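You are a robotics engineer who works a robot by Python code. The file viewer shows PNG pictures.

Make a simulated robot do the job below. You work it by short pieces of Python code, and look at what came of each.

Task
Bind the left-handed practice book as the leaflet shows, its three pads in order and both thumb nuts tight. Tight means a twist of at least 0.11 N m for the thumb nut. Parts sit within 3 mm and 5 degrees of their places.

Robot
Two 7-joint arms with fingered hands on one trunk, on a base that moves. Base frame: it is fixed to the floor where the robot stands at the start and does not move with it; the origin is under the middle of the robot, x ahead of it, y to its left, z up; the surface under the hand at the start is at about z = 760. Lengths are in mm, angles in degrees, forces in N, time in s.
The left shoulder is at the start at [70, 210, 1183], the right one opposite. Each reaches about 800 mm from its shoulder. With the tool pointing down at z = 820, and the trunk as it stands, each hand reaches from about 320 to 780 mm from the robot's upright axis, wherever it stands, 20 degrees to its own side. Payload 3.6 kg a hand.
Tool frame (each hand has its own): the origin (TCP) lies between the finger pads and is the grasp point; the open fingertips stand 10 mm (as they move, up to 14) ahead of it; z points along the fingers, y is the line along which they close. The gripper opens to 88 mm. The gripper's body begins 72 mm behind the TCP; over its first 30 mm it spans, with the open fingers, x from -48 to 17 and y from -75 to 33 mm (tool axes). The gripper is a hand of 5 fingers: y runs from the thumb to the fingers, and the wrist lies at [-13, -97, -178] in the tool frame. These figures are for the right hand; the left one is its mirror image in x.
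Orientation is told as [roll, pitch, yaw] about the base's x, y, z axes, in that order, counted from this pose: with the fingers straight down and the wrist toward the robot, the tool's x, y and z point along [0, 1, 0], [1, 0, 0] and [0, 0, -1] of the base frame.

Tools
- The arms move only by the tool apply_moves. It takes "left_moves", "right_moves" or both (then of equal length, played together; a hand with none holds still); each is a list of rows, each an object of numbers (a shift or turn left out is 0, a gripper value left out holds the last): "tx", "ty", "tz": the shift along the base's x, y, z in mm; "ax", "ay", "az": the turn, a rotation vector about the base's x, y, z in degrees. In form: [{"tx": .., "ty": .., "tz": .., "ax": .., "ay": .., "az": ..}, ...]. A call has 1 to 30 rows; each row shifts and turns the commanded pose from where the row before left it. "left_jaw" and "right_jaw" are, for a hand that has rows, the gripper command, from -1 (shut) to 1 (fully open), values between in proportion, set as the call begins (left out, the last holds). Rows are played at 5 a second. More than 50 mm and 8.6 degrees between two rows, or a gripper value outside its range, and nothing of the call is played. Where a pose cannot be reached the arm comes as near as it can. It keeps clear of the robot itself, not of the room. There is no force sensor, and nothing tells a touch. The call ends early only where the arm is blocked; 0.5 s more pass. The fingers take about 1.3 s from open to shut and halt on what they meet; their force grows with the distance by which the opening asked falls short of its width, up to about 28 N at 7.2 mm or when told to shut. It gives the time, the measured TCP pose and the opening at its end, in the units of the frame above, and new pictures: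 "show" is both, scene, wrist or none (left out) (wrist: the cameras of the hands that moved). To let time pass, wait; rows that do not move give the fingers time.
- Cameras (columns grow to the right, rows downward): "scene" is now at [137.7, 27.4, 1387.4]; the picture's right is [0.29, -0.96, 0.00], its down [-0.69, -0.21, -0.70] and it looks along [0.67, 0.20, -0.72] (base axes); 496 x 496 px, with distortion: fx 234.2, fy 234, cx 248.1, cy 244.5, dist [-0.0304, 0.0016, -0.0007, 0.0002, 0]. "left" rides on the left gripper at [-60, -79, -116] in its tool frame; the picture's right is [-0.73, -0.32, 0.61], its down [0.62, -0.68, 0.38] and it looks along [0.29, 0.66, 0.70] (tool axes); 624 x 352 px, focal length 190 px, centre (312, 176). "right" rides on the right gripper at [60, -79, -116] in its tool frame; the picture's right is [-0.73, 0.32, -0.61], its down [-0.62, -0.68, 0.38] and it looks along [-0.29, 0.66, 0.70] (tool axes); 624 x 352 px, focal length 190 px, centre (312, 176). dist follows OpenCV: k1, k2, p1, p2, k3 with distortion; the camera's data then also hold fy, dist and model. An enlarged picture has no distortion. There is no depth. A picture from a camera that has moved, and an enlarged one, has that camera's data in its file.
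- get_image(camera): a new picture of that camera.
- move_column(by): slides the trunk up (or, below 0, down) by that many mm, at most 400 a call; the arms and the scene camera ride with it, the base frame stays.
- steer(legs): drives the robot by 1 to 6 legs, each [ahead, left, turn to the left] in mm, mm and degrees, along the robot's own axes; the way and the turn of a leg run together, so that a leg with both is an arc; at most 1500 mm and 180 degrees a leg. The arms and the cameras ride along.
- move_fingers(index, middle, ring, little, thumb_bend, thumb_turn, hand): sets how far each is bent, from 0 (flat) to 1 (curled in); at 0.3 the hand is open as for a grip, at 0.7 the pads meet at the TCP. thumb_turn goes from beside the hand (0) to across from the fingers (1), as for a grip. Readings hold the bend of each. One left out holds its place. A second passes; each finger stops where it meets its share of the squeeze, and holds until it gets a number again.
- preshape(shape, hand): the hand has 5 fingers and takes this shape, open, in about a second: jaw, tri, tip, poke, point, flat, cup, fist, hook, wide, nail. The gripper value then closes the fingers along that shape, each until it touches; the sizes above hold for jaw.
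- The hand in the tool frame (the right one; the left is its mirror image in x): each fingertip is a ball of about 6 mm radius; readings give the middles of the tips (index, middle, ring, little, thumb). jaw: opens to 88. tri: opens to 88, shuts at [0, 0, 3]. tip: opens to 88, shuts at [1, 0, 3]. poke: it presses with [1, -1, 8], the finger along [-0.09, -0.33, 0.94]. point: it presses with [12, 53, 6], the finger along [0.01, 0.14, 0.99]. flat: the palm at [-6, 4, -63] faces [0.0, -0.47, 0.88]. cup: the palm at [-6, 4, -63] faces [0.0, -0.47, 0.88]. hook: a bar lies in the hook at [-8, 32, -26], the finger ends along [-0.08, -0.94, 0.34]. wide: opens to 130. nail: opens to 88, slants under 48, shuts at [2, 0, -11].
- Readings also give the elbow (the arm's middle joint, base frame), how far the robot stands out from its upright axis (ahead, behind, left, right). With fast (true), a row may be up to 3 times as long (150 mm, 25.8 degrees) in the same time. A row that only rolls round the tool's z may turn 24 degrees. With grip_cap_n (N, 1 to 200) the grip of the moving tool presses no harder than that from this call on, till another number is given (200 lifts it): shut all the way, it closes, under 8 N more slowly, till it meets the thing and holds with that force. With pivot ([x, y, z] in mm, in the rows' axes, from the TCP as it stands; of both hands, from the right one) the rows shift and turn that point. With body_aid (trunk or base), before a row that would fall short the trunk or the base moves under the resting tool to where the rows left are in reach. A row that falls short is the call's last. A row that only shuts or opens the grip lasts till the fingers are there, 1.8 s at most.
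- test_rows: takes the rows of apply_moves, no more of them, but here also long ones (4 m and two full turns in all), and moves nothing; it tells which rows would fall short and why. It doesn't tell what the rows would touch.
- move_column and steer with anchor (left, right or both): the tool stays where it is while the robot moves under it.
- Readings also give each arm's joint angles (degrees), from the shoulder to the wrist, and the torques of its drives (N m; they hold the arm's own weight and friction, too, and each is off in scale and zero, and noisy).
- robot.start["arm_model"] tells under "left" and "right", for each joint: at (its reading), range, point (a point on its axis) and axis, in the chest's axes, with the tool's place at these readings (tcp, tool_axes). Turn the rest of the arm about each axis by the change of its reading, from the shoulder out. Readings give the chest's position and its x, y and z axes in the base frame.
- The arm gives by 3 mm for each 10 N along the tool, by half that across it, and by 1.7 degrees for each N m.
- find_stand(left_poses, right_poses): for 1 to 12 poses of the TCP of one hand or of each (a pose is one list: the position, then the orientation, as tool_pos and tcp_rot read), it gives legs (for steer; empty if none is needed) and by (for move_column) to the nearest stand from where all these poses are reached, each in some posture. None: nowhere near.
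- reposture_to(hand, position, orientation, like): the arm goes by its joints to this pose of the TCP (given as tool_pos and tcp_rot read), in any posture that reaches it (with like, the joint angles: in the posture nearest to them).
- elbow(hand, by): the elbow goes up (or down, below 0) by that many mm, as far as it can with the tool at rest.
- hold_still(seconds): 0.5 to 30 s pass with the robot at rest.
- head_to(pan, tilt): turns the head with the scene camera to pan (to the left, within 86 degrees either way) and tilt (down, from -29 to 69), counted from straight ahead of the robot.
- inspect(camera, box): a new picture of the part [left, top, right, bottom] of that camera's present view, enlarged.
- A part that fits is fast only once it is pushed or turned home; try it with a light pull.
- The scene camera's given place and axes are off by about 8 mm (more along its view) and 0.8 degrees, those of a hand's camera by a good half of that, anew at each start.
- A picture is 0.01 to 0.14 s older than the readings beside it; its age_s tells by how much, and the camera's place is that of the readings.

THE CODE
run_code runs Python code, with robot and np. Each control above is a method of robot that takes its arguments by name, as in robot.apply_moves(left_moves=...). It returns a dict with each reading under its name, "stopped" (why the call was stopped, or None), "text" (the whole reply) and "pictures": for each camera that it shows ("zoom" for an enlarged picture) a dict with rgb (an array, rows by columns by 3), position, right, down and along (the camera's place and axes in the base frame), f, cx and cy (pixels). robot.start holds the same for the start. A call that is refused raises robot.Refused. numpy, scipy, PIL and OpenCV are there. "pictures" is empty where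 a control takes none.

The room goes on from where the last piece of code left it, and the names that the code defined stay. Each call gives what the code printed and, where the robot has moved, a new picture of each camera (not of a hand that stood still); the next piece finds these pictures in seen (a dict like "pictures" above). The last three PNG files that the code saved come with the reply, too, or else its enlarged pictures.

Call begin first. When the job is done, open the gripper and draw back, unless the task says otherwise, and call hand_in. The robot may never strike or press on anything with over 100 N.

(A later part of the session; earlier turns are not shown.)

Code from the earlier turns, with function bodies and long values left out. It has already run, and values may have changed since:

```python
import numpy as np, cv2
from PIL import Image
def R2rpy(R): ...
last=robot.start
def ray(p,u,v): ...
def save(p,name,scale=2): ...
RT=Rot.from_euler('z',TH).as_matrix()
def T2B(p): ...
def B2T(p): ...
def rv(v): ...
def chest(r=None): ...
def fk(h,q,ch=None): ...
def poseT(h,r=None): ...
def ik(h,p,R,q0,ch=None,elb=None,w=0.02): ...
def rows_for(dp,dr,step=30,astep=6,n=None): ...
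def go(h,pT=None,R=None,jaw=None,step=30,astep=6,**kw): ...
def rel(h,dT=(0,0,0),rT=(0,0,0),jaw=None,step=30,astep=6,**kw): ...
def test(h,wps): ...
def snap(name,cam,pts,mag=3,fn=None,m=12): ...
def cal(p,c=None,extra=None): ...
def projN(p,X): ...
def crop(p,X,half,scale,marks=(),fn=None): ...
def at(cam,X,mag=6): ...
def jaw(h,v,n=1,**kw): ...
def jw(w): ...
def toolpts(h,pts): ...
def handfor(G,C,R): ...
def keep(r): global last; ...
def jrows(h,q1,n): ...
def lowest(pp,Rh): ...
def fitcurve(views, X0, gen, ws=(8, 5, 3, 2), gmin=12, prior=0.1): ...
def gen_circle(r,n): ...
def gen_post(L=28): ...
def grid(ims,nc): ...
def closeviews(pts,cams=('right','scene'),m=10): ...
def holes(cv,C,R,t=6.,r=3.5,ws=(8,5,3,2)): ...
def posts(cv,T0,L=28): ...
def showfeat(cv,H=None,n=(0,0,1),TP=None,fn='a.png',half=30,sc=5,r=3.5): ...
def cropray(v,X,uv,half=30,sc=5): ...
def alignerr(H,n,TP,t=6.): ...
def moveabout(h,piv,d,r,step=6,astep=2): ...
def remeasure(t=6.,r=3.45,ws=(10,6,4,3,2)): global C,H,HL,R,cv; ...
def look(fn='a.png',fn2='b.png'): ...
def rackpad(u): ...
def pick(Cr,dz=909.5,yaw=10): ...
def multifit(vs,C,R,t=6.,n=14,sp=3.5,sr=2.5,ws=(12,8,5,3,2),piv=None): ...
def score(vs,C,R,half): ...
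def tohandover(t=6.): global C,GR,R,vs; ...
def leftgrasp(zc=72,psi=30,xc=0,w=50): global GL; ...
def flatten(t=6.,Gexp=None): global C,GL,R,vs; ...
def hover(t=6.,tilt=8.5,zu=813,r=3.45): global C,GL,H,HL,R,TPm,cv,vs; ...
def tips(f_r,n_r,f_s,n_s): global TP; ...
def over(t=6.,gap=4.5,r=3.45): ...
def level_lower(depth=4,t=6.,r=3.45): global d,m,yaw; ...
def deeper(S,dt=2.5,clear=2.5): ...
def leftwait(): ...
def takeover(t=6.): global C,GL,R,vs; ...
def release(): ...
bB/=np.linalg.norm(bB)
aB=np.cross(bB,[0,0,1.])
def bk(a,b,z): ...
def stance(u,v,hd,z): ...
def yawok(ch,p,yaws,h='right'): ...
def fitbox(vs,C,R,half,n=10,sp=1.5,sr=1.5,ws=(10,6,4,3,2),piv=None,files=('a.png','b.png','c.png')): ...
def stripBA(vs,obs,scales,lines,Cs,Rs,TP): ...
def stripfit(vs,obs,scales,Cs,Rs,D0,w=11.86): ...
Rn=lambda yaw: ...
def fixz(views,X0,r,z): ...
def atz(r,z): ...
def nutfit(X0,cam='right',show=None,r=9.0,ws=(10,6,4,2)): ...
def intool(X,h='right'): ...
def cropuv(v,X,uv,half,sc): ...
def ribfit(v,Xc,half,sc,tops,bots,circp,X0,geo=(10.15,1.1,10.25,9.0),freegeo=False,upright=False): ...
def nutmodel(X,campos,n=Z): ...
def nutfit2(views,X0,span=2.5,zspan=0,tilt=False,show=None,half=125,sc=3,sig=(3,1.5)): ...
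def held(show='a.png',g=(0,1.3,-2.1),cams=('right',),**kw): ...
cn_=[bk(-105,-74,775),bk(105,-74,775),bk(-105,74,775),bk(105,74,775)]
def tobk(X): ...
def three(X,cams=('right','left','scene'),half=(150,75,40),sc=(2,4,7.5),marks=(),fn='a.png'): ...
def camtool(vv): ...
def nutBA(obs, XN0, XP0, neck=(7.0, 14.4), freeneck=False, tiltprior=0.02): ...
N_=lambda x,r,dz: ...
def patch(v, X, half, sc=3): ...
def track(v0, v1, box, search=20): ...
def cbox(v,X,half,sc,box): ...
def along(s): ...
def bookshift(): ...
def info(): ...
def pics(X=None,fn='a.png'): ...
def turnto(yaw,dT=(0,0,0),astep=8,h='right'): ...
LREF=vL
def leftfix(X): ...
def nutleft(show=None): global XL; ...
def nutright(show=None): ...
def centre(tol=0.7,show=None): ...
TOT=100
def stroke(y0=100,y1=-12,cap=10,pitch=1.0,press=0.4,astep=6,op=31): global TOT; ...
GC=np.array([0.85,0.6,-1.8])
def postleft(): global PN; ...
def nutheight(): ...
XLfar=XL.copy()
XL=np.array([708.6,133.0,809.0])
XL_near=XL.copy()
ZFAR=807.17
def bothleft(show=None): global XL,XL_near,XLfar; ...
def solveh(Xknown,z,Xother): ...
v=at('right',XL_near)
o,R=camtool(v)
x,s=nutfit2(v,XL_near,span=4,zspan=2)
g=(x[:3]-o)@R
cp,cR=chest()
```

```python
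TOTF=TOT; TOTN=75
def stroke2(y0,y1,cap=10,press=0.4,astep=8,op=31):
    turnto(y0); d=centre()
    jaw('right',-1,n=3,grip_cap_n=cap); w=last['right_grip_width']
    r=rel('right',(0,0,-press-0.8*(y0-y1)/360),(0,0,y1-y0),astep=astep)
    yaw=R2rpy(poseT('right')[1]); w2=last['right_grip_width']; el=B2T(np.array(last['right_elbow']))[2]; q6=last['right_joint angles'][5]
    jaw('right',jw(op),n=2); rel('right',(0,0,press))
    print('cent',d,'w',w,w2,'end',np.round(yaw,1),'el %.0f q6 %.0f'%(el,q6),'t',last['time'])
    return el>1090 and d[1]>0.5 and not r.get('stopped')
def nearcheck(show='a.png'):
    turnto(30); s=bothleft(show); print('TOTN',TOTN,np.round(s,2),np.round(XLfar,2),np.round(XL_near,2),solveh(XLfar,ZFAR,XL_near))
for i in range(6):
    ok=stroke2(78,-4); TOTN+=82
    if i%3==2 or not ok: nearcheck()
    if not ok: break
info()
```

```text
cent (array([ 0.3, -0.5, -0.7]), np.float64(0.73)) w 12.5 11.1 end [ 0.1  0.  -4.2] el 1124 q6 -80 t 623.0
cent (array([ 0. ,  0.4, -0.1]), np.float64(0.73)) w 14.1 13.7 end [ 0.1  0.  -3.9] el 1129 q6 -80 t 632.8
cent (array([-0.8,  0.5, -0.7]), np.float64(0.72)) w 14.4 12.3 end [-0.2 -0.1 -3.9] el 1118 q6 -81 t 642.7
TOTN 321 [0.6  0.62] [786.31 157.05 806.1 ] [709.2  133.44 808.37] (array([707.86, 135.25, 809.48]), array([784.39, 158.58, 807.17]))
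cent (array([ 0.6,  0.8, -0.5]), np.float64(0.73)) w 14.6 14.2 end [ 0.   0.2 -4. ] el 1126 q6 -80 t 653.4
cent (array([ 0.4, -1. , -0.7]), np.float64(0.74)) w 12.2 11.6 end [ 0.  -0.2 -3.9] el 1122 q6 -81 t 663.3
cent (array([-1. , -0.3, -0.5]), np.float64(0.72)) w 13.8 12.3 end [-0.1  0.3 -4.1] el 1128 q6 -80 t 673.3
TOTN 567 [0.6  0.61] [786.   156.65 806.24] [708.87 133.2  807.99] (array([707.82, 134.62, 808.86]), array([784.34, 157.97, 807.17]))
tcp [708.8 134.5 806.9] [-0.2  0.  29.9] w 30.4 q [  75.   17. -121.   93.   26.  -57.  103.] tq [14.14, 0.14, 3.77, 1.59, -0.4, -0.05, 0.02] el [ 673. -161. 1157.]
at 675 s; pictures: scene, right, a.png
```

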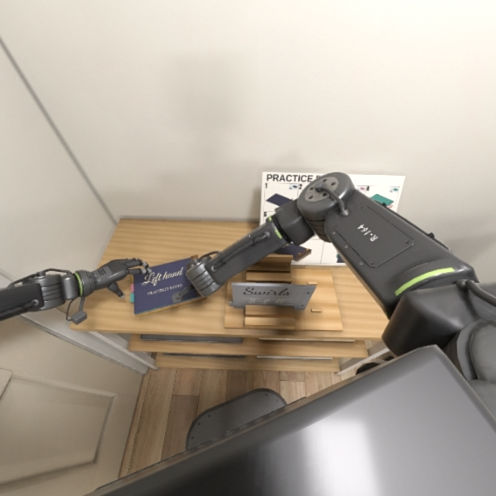

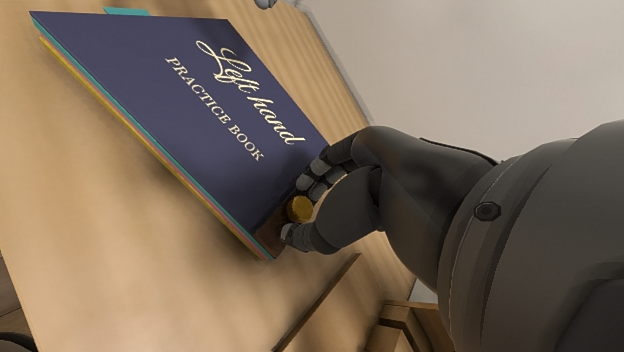

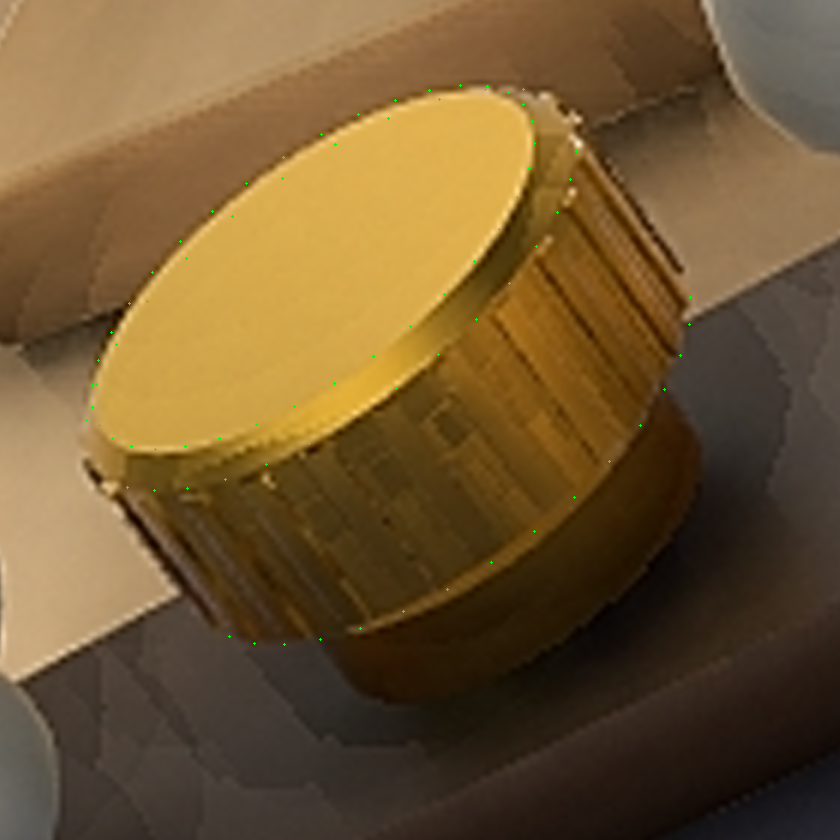

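```python
for i in range(9):
    ok=stroke2(78,-3); TOTN+=81
    if i%3==2 or not ok: nearcheck()
    if not ok: break
info()
```

```text
cent (array([ 1.1,  0. , -0.3]), np.float64(0.72)) w 13.4 14.3 end [-0.   0.1 -3.3] el 1127 q6 -80 t 684.2
cent (array([-0.8,  0.9, -0.7]), np.float64(0.73)) w 11.9 11.9 end [ 0.2 -0.5 -3.1] el 1123 q6 -80 t 694.2
cent (array([-0.6, -1.5, -0.3]), np.float64(0.72)) w 14.0 14.6 end [ 0.1  0.3 -3. ] el 1120 q6 -80 t 704.5
TOTN 810 [0.6 0.6] [786.37 157.12 806.32] [709.34 133.54 807.49] (array([708.36, 134.86, 808.31]), array([784.84, 158.33, 807.17]))
cent (array([ 0.8,  0.2, -0.9]), np.float64(0.75)) w 13.6 13.8 end [ 0.3  0.1 -2.8] el 1125 q6 -80 t 715.0
cent (array([0.3, 0.7, 0.2]), np.float64(0.72)) w 13.8 14.1 end [-0.1 -0.2 -3.2] el 1125 q6 -80 t 725.0
cent (array([-0.1, -0.5, -1.2]), np.float64(0.74)) w 10.6 10.7 end [ 0.   0.2 -3.3] el 1127 q6 -80 t 735.0
TOTN 1053 [0.59 0.63] [785.82 156.43 806.26] [708.74 133.1  806.97] (array([707.6 , 134.65, 807.93]), array([784.2 , 157.72, 807.17]))
cent (array([-0.2, -0.8, -0.7]), np.float64(0.73)) w 13.2 13.9 end [ 0.2  0.2 -3. ] el 1121 q6 -80 t 745.3
cent (array([ 0.6,  1.1, -0.2]), np.float64(0.73)) w 15.3 13.1 end [-0.3 -0.1 -3.2] el 1122 q6 -80 t 755.4
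cent (array([ 0.2, -0.8, -1.3]), np.float64(0.73)) w 13.3 13.4 end [ 0.4  0.  -3. ] el 1123 q6 -80 t 765.8
TOTN 1296 [0.6  0.62] [785.09 155.51 806.26] [707.95 132.52 806.47] (array([706.74, 134.17, 807.49]), array([783.47, 156.81, 807.17]))
tcp [707.1 133.5 807.3] [-0.3 -0.2 30. ] w 30.9 q [  73.   18. -119.   93.   24.  -58.  102.] tq [13.7, 0.14, 4.41, 1.68, -0.4, -0.08, 0.02] el [ 669. -165. 1148.]
at 767 s; pictures: scene, a.png
```

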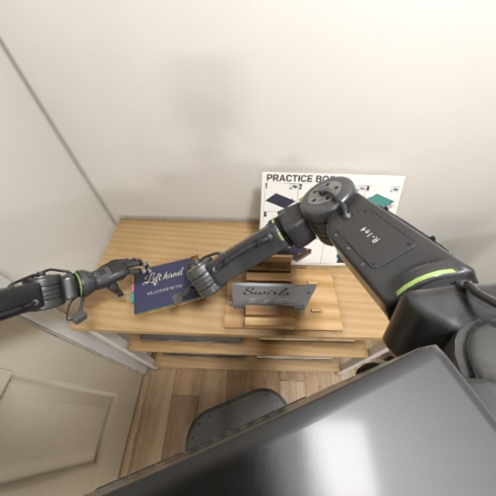

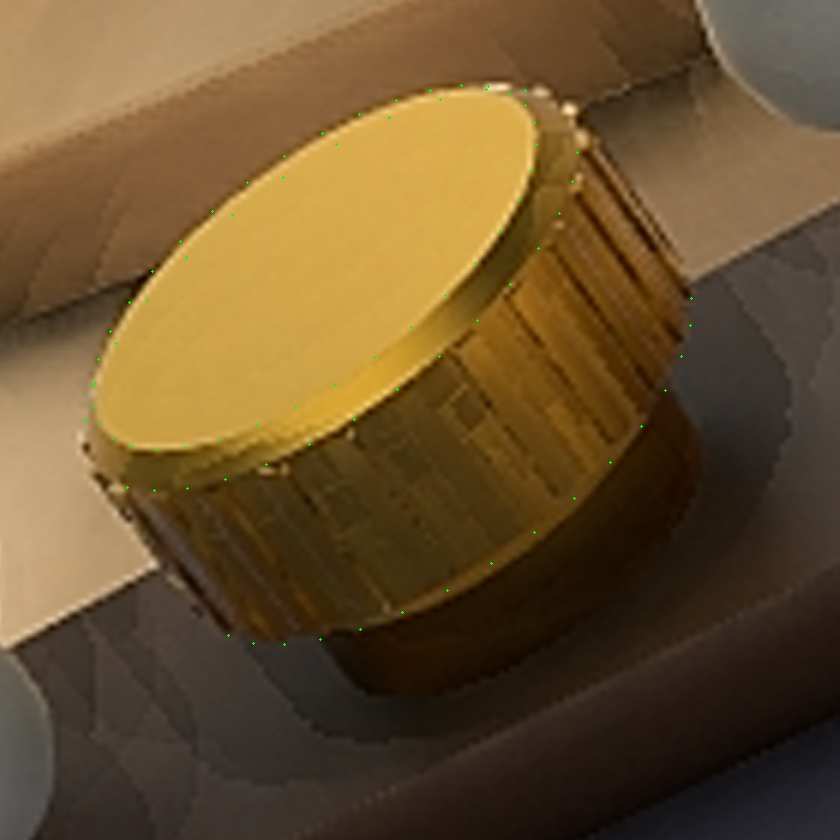

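```python
def hop(X,yaw=60,zup=32):
    rel('right',(0,0,zup),step=10); o,R=poseT('right')
    go('right',np.array([X[0],X[1],o[2]]),Rn(yaw),step=20)
    go('right',np.array([X[0],X[1],X[2]+12]),Rn(yaw),step=8)
    v=at('right',X); o,R=camtool(v); x,s=nutfit2(v,X,span=5,zspan=2); g=(x[:3]-o)@R; print('hop',np.round(g,1),round(s,2))
    assert s>0.5
    rel('right',R@(g-GC),step=4)
hop(np.array([784.5,156.5,806.8])); info()
for i in range(3):
    ok=stroke2(98,-12); TOTF+=110
turnto(40); s=bothleft('a.png'); print(TOTF,np.round(s,2),XLfar,XL_near,solveh(XL_near,807.49,XLfar))
rel('right',(0,0,40),step=10); info()
```

```text
hop [1.5 1.2 9.3] 0.68
tcp [783.3 156.5 808.6] [ 0.2  0.1 59.9] w 30.9 q [  79.   15. -127.   71.   53.  -18.   55.] tq [15.35, 0.56, 4.4, -0.34, -0.08, 0.24, 0.14] el [ 675. -148. 1179.]
cent (array([ 0.5,  0.3, -0.7]), np.float64(0.73)) w 12.7 11.8 end [ -0.5  -0.3 -11.7] el 1105 q6 -77 t 783.1
cent (array([0.8, 0.6, 0.4]), np.float64(0.74)) w 11.8 11.8 end [  0.1  -0.2 -12. ] el 1112 q6 -76 t 794.4
cent (array([ 0.4, -0.8,  0.1]), np.float64(0.74)) w 14.8 13.1 end [  0.6  -0.2 -12. ] el 1108 q6 -76 t 805.2
1326 [0.6  0.63] [785.577 156.117 804.811] [708.132 132.652 805.64 ] (array([782.64, 158.47, 806.48]), array([705.97, 135.62, 807.49]))
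tcp [781.9 154.8 848.1] [-0.1  0.3 40. ] w 32.1 q [  75.   20. -110.   82.   39.  -44.   73.] tq [14.89, 0.35, 4.93, 0.89, -0.26, 0.21, 0.03] el [ 678. -174. 1165.]
at 809 s; pictures: scene, right, a.png
```

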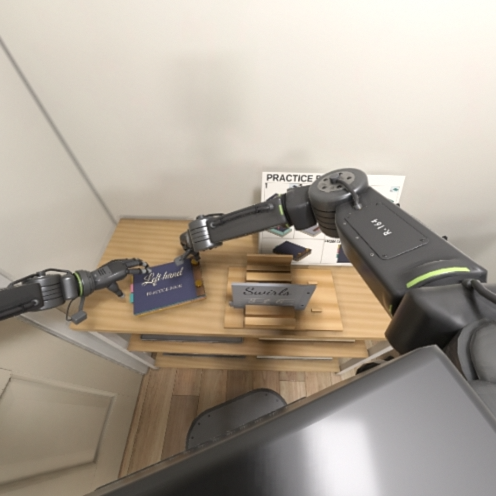

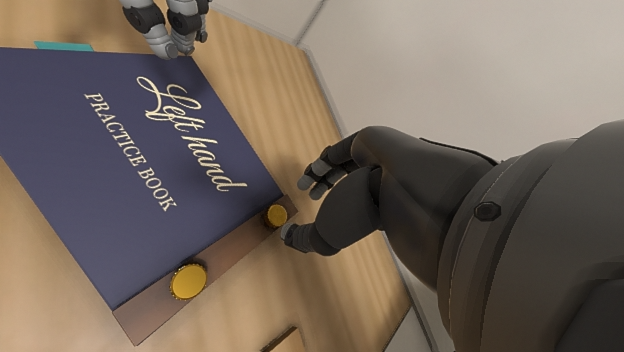

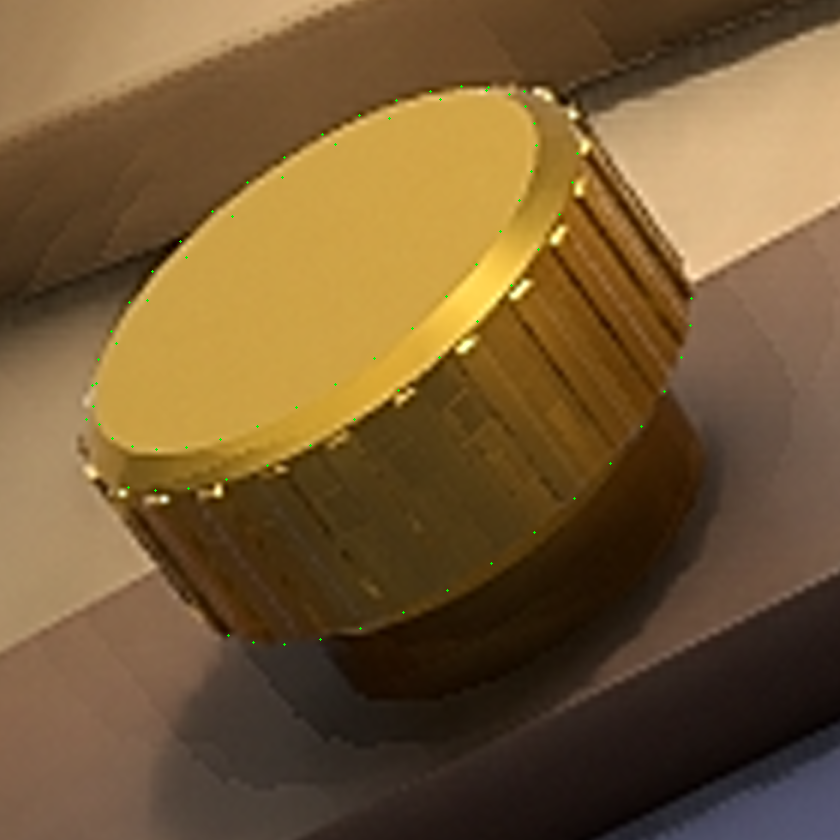

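```python
go('right',np.array([722,135,845.]),Rn(75),step=20)
cA=bk(-105,-74,773)+[-1,-3,0]; cB=bk(105,-74,773)+[-4,0,0]
vA=at('left',cA,6); vB=at('right',cB,6)
crop(vA,cA,130,4,[],'a.png'); crop(vB,cB,110,4.5,[],'b.png'); vz=snap('z','scene',np.array(cn_),6,'c.png')
```

```text
at 810 s; pictures: scene, right, a.png, b.png, c.png
```

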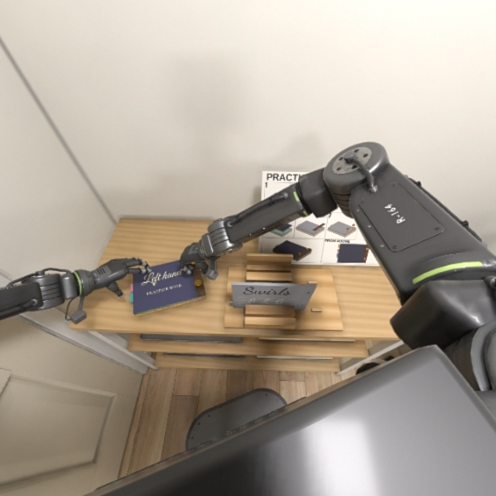

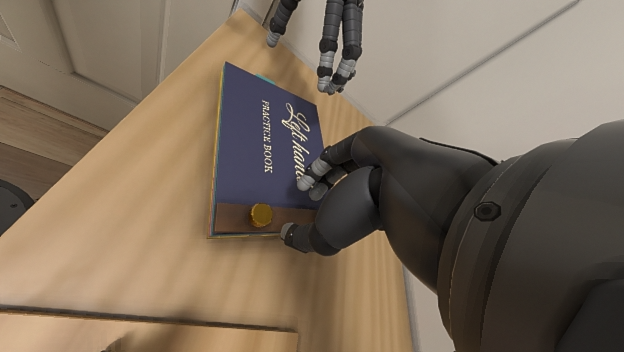

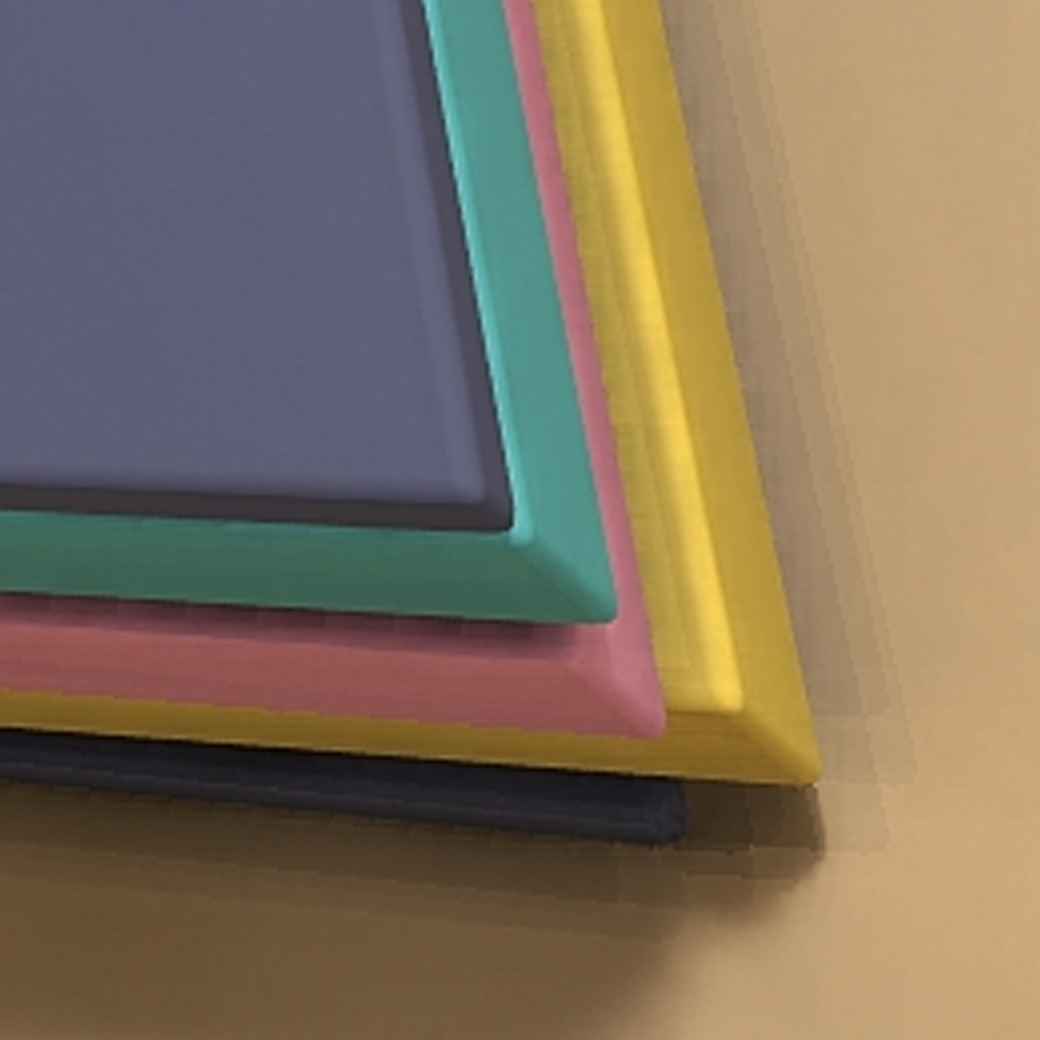

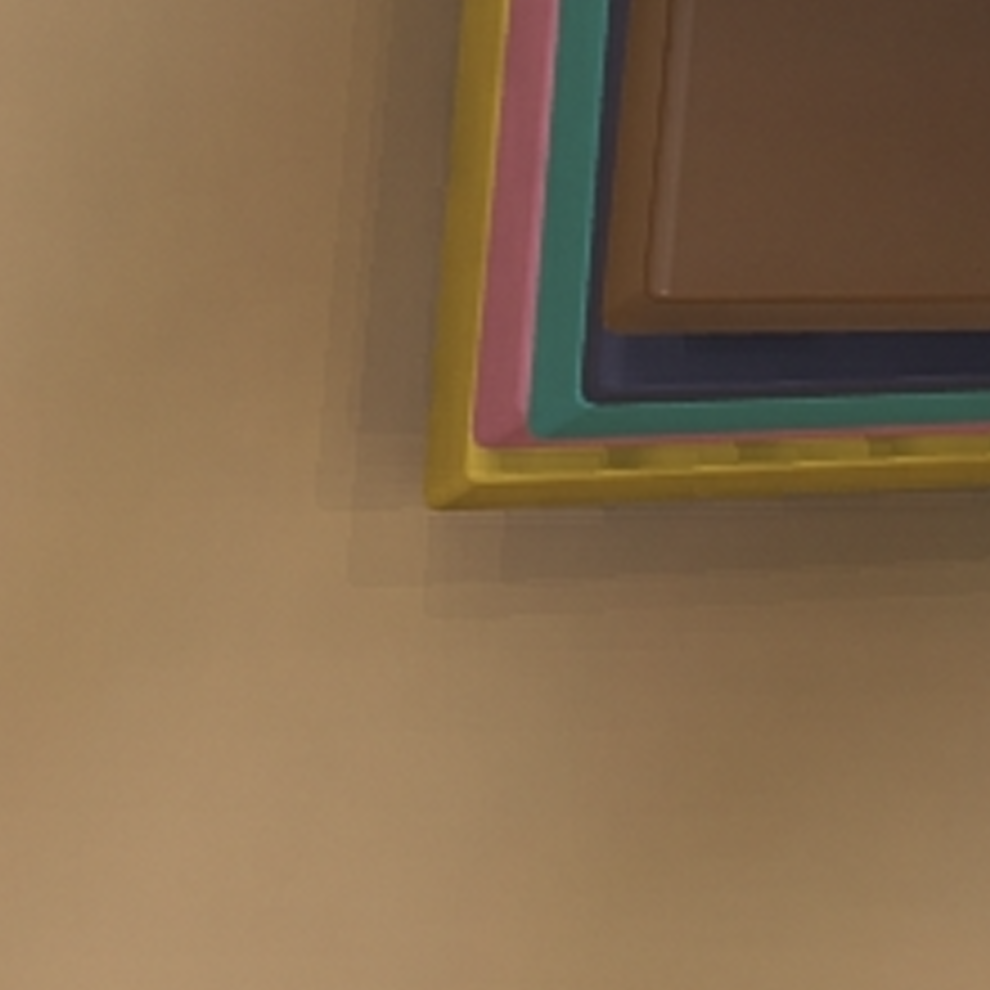

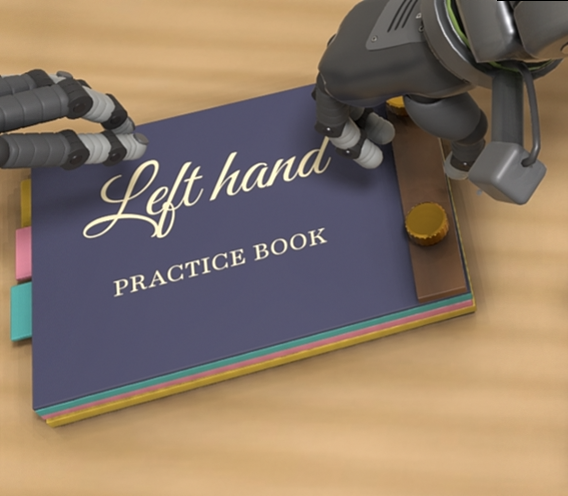

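```python
def cornersat(v,X,half,sc,P):
    out={}
    for k,(uv,z) in P.items(): out[k]=tobk(atz(cropray(v,X,uv,half,sc),z))[:2]
    return out
ZB=dict(back=761,yel=763.5,pink=769.5,teal=775.5,cover=781.5,strip=784)
A_=cornersat(vA,cA,130,4,{'back':((690,845),761),'yel':((822,786),763.5),'pink':((669,740),769.5),'teal':((621,624),775.5),'cover':((516,533),781.5),'yelT':((743,712),769.5),'tealT':((535,541),781.5),'coverT':((484,503),784)})
B_=cornersat(vB,cB,110,4.5,{'yel':((424,510),763.5),'pink':((472,449),769.5),'teal':((527,439),775.5),'cover':((581,404),781.5),'strip':((603,334),784),'yelT':((467,482),769.5),'stripT':((648,298),790)})
for k in A_: print(k,np.round(A_[k]-A_['back'],1), np.round(A_[k],1))
vn=at('right',np.array([706.5,134.5,806.3])); x,s=nutfit2(vn,[706.5,134.5,806.3],span=3); pn=tobk(x[:3])[:2]; print('near nut',pn,s)
for k in B_: print(k,np.round(B_[k]-(pn+[12,-34]),1), np.round(B_[k],1))
o=cal(LREF)['position']; print(tobk(o+(XL_near-o)*(806.3-o[2])/(XL_near[2]-o[2])),tobk(o+(XLfar-o)*(806.1-o[2])/(XLfar[2]-o[2])))
```

```text
back [0. 0.] [-107.3  -75.4]
yel [ 1.1 -4.2] [-106.1  -79.5]
pink [ 0.4 -2.2] [-106.8  -77.6]
teal [ 1.6 -3.2] [-105.7  -78.6]
cover [ 2.  -2.7] [-105.3  -78.1]
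yelT [ 1.3 -4.1] [-106.   -79.5]
tealT [ 1.8 -3.2] [-105.4  -78.5]
coverT [ 1.9 -2.8] [-105.3  -78.2]
near nut [ 88.728 -42.605] 0.6378193123522031
yel [ 2.1 -1.4] [102.9 -78. ]
pink [ 1.1 -1.3] [101.8 -77.9]
teal [ 1.7 -0.9] [102.4 -77.5]
cover [ 1.5 -0.7] [102.2 -77.3]
strip [-0.2 -0.7] [100.5 -77.3]
yelT [ 2.1 -1.3] [102.8 -77.9]
stripT [-0.3 -0.9] [100.4 -77.5]
[ 91.666 -43.864 806.3  ] [ 92.666  35.84  806.1  ]
at 810 s; pictures: 2009_zoom.png
```

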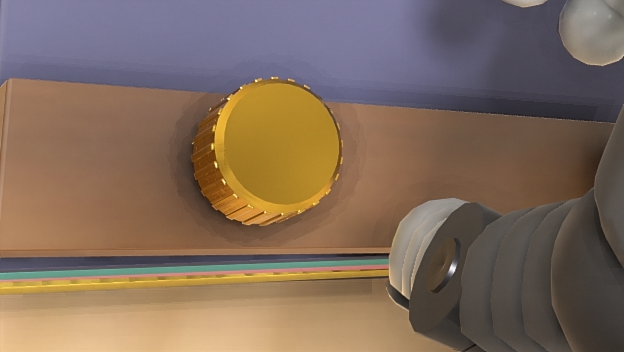

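```python
def infoL():
    o,R=poseT('left'); print('L tcp',np.round(o,1),np.round(R2rpy(R),1),'q',np.round(last['left_joint angles']),'tq',last['left_joint torques'],'el',np.round(B2T(np.array(last['left_elbow']))))
go('right',np.array([750,120,880.]),Rn(70),step=20)
r=keep(robot.preshape(shape='poke',hand='left')); print(last['left_fingertips'],last['left_bend'])
RPK=Rn(-58); tipT=np.array(last['left_fingertips'][0])
edge=-78.6   # yellow's near edge at a=-32 in the old book frame
PT=lambda b,z: bk(-32,b,z)-RPK@tipT
print(PT(edge-12,768))
test('left',[(PT(edge-12,850),RPK),(PT(edge-12,768),RPK),(PT(edge-2,768),RPK)])
go('left',PT(edge-12,850),RPK,step=20,astep=5); infoL()
go('left',PT(edge-12,805),RPK,step=15); infoL()
vw=snap('t','left',np.array([cA,bk(-32,edge-12,810),bk(-20,edge,761)]),3,'a.png'); vz=snap('z','scene',np.array(cn_),6,'c.png')
```

```text
[[-0.8, 5.4, 3.5], [6.2, -2.5, -38.5], [21.8, -5.6, -43.6], [32.6, -7.0, -46.5], [-8.4, 1.3, -31.4]] [0.65, 0.92, 0.92, 0.92, 1.0, 0.95]
[621.773 241.288 771.5  ]
every row is in reach
left fingertips at the last pose, as now bent (base frame): [[559.0, 385.0, 767.0], [558.0, 396.0, 809.0], [565.0, 409.0, 814.0], [573.0, 418.0, 818.0], [549.0, 383.0, 803.0]]
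L tcp [622.3 244.  851.6] [  0.   -0.1 -58. ] q [  99.   30. -148.   98.   -0.   11.   78.] tq [13.26, -0.38, 4.47, -0.36, 0.18, 0.24, -0.03] el [ 426.  419. 1266.]
L tcp [622.7 240.5 810.1] [ -0.1  -0.1 -58. ] q [  89.   30. -143.   90.   -5.   10.   78.] tq [13.74, 0.15, 4.35, -0.11, 0.15, 0.19, 0.04] el [ 429.  416. 1224.]
at 817 s; pictures: scene, right, left, a.png, c.png
```

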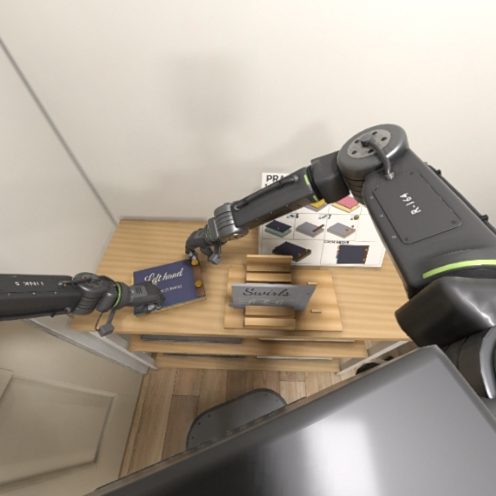

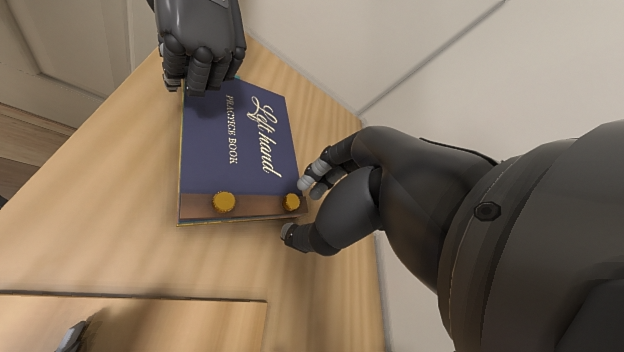

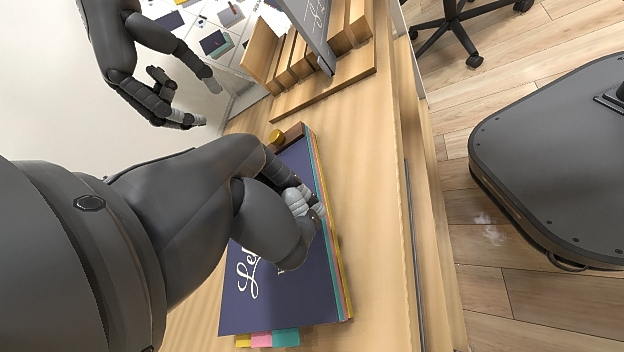

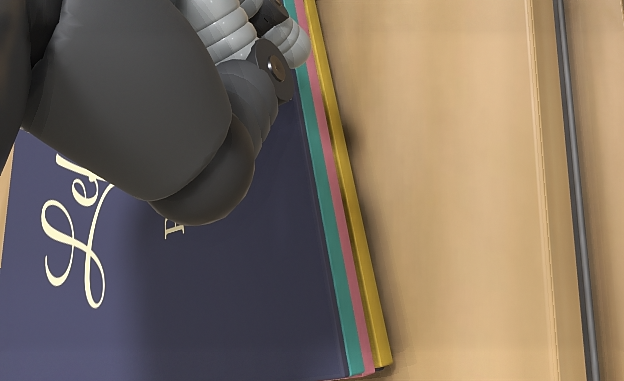

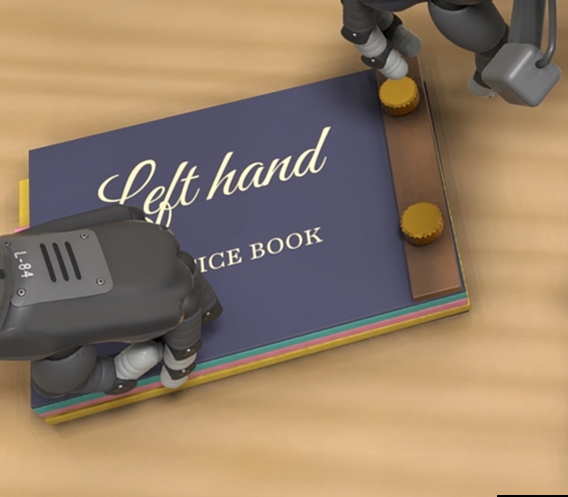

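```python
r=keep(robot.move_fingers(middle=1.0,ring=1.0,little=1.0,hand='left')); print(last['left_fingertips'])
RPK=rv(aB*15)@Rn(-62); print(RPK[:,2]@bB, R2rpy(RPK))
tipT=np.array([-1.0,5.4,3.5])
go('left',PT(edge-13,790),RPK,step=10,astep=4); infoL()
go('right',np.array([720,120,835.]),Rn(66),step=20); info()
Xf=bk(-32,edge-5,785)
v=at('right',Xf,5); save(v,'a.png',2); v=at('left',Xf,4); save(v,'b.png',2); v=at('scene',Xf,6); save(v,'c.png',2)
```

```text
[[-1.5, 0.6, 3.5], [8.2, -6.7, -47.6], [21.0, -8.3, -52.2], [30.8, -8.2, -55.8], [-4.6, -3.6, -33.3]]
0.2588190451025208 [ 14.8    -2.471 -62.321]
L tcp [620.4 238.7 793.4] [ 14.9  -2.2 -62.3] q [  80.   37. -134.   96.  -14.   -3.   66.] tq [11.5, 1.36, 4.99, 1.35, -0.08, 0.02, -0.03] el [ 395.  436. 1189.]
tcp [721.6 120.9 836.9] [ 0.3 -0.1 66.3] w 32.1 q [  77.   28. -118.   93.   39.  -28.   55.] tq [13.35, 0.36, 4.68, 0.97, -0.23, 0.34, 0.08] el [ 681. -219. 1176.]
at 820 s; pictures: scene, right, left, a.png, b.png, c.png
```

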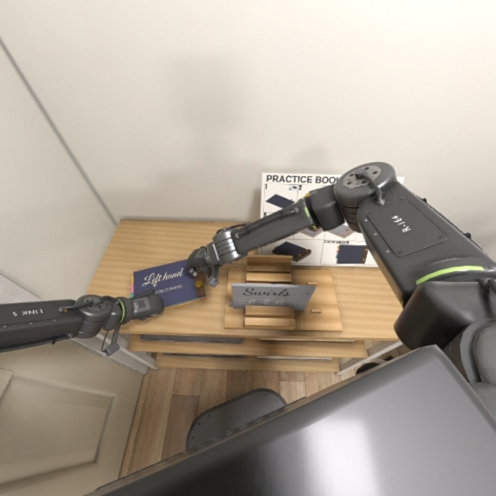

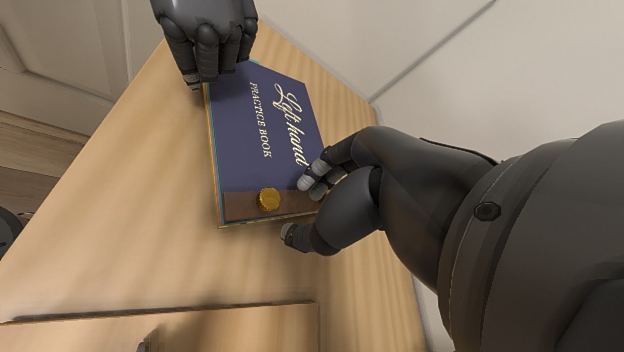

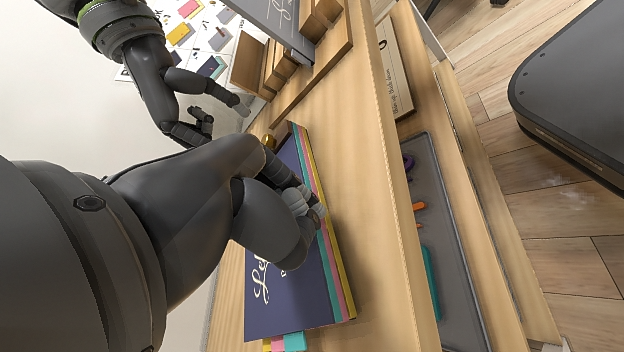

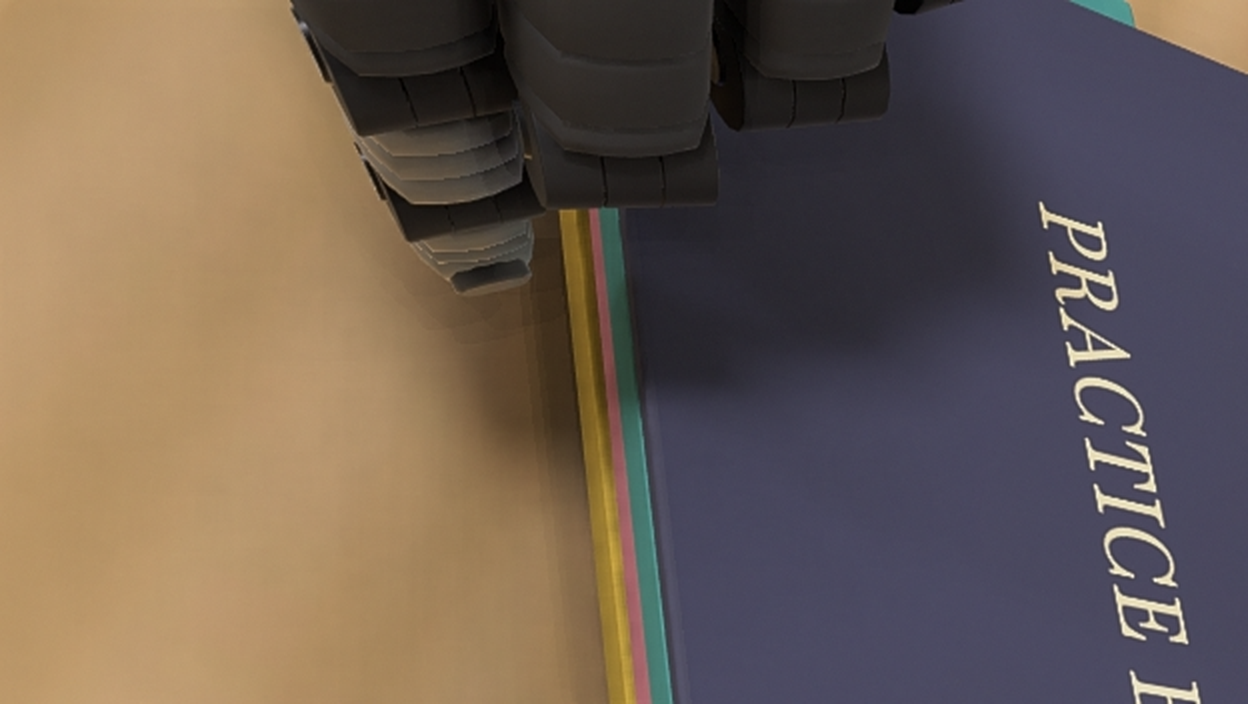

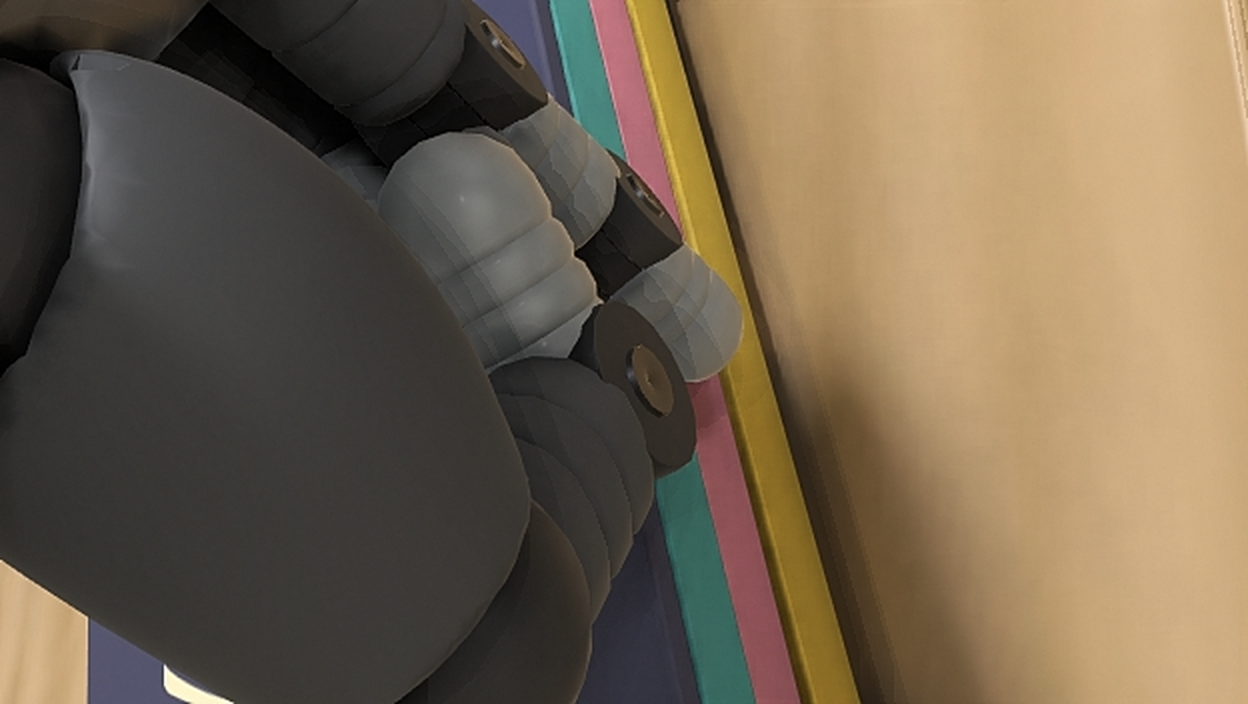

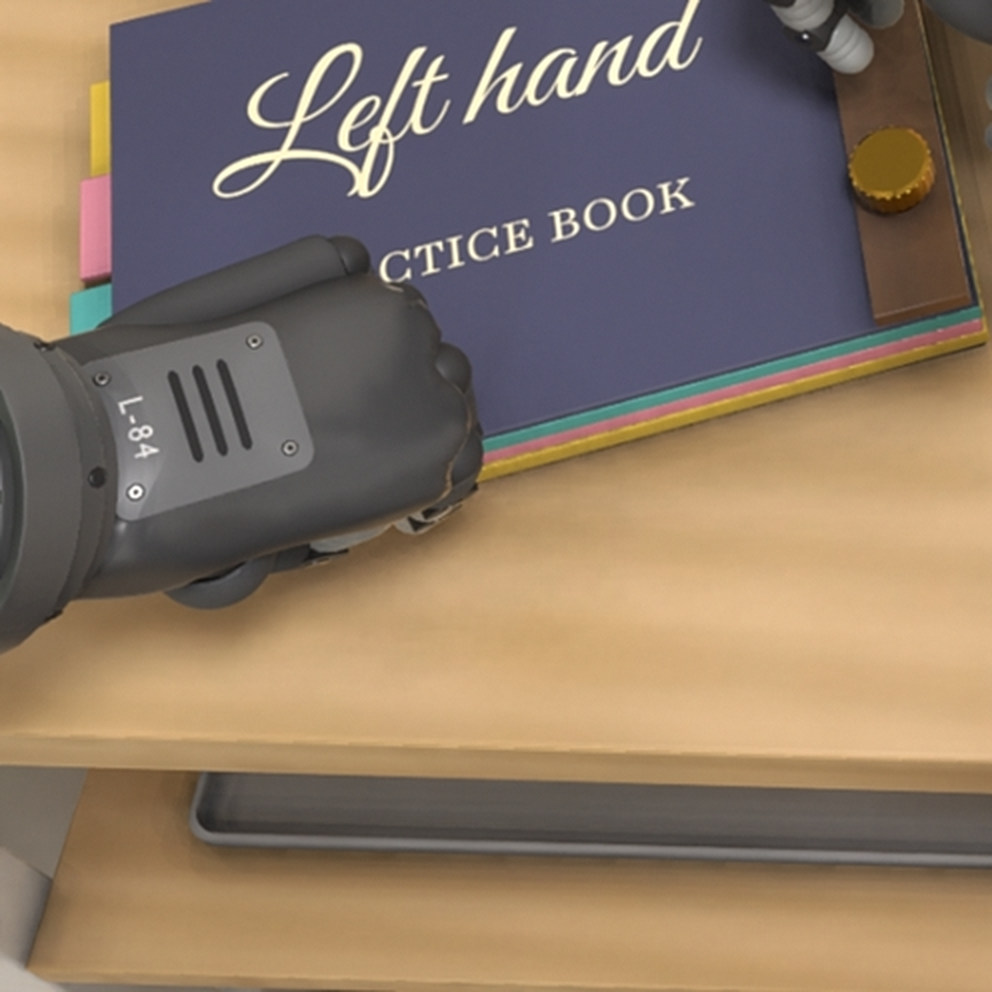

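```python
tipT=np.array([-1.3,1.5,3.5])
go('left',PT(edge-13,776),RPK,step=5); go('left',PT(edge-12,769.5),RPK,step=2); infoL()
rel('left',bB*3,step=1.5); infoL(); print(tobk(toolpts('left',[last['left_fingertips'][0]])[0]))
Xf=bk(-32,edge-3,772)
def sq():
    global vr_,vA
    vr_=at('right',Xf,6); vA=at('left',cA,5)
    Image.fromarray(np.hstack([crop(vr_,Xf,100,4),crop(vA,cA,130,400/130)])).save('a.png')
sq(); SQ0=(vr_,vA); v=at('left',Xf,5); save(v,'b.png',2)
```

```text
L tcp [622.9 237.4 773.9] [ 14.7  -2.4 -62.7] q [  75.   36. -131.   91.  -15.   -1.   64.] tq [11.56, 1.92, 5.14, 1.51, -0.07, 0.01, -0.03] el [ 394.  432. 1169.]
L tcp [626.1 239.1 772.7] [ 14.7  -2.4 -62.7] q [  75.   36. -131.   91.  -15.   -1.   65.] tq [12.43, 0.97, 4.57, 0.73, 0.04, 0.12, 0.04] el [ 397.  430. 1171.]
[-33.169 -88.142 768.962]
at 823 s; pictures: scene, left, a.png, b.png
```

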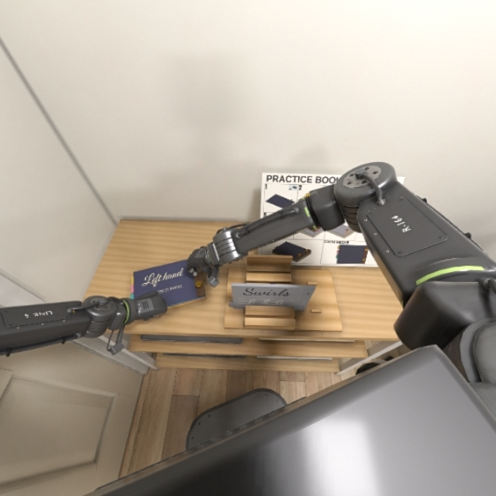

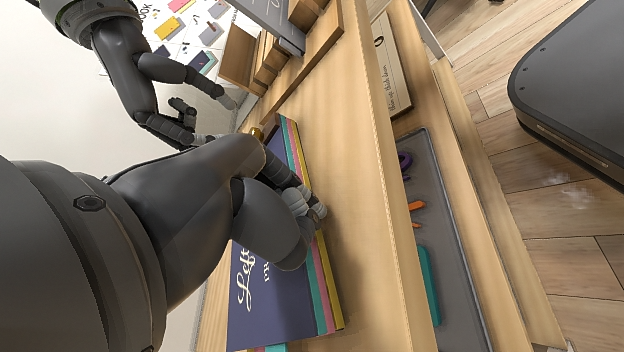

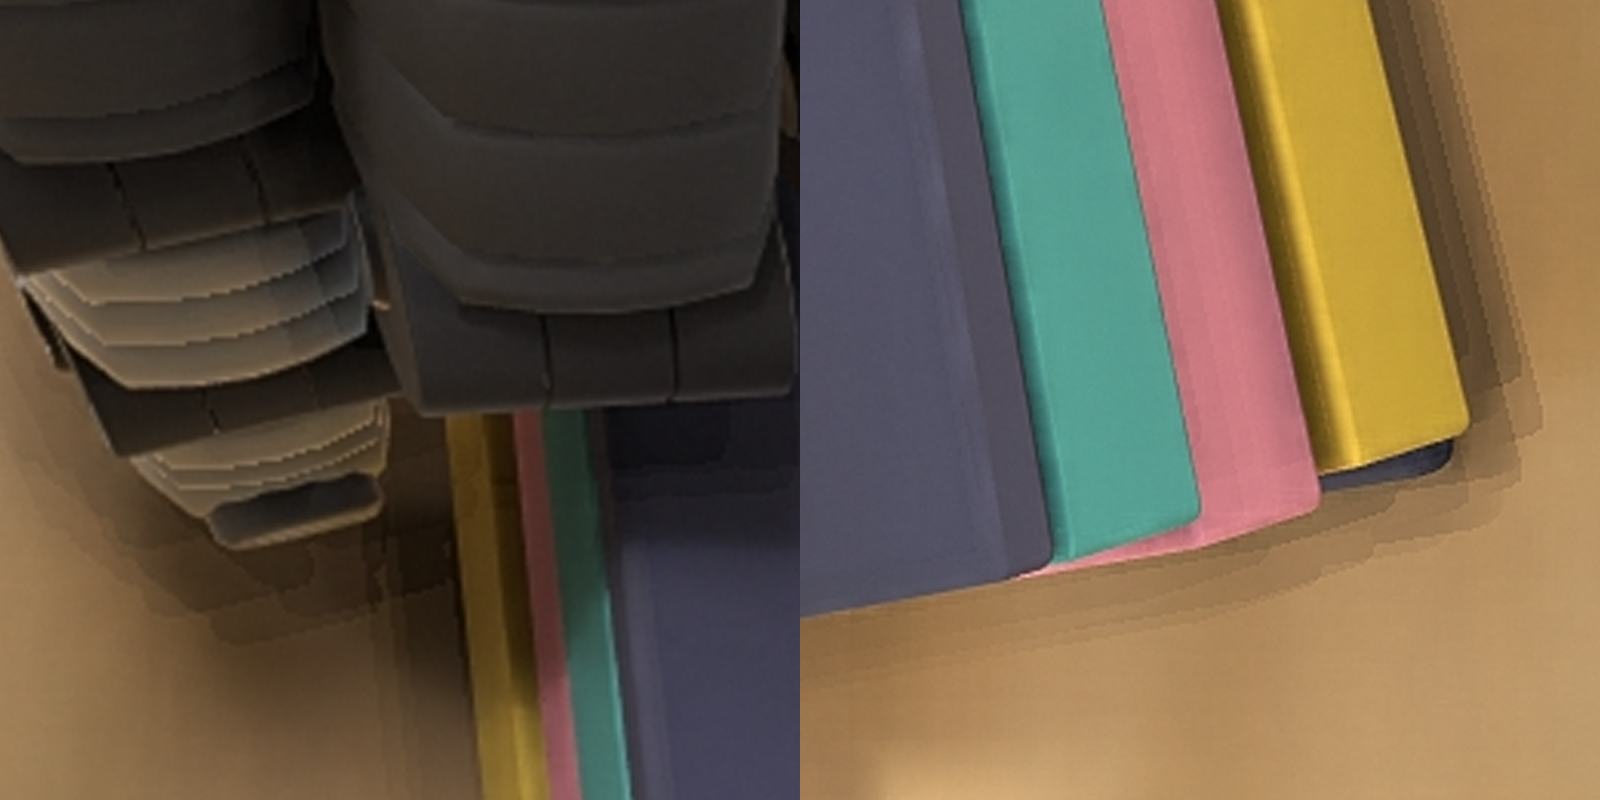

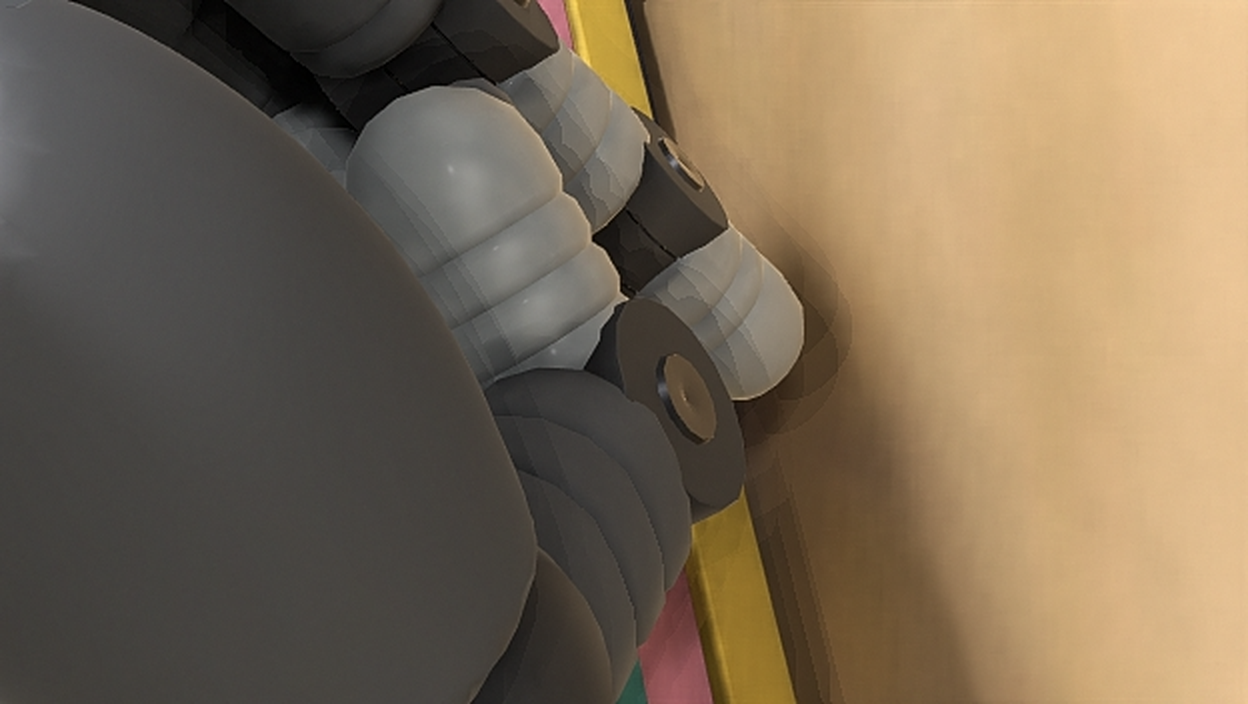

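```python
XN_=np.array([706.5,134.5,806.3]); vN0=at('right',XN_); u_,v_=projN(cal(vN0),XN_)[0]; bNN=(u_-80,v_-70,u_+70,v_+70)
XT=bk(-20,-40,784); vT0=at('right',XT); u_,v_=projN(cal(vT0),XT)[0]; bTT=(u_-70,v_-70,u_+70,v_+70)
def mv():
    out=[]
    for X,v0,b in ((XN_,vN0,bNN),(XT,vT0,bTT)):
        s,c=track(v0,at('right',X),b,40); q=cal(v0); u=projN(q,X)[0]; d=atz(ray(q,*(u+s)),X[2])-X; out.append((np.round([d@aB,d@bB],2),round(float(c),2)))
    print('nut',out[0],'cover',out[1],'tip b',np.round(tobk(toolpts('left',[last['left_fingertips'][0]])[0]),1),last['left_fingertips'][0]); return out
for dd in (3.5,1.5,1.5):
    rel('left',bB*dd,step=1.2); o_=mv()
    if o_[1][0][1]>1.2: break
sq()
```

```text
nut (array([0.04, 0.01]), 0.99) cover (array([ 0.06, -0.01]), 0.98) tip b [-32.7 -84.9 768.4] [-1.5, 0.6, 3.5]
nut (array([0.04, 0.14]), 0.99) cover (array([0.22, 0.11]), 0.97) tip b [-33.  -86.3 769. ] [-2.3, -0.4, 2.4]
nut (array([-0.3,  0.7]), 0.97) cover (array([-0.04,  1.33]), 0.94) tip b [-33.5 -83.  770.1] [-2.2, 0.2, 2.2]
at 825 s; pictures: scene, left, a.png
```

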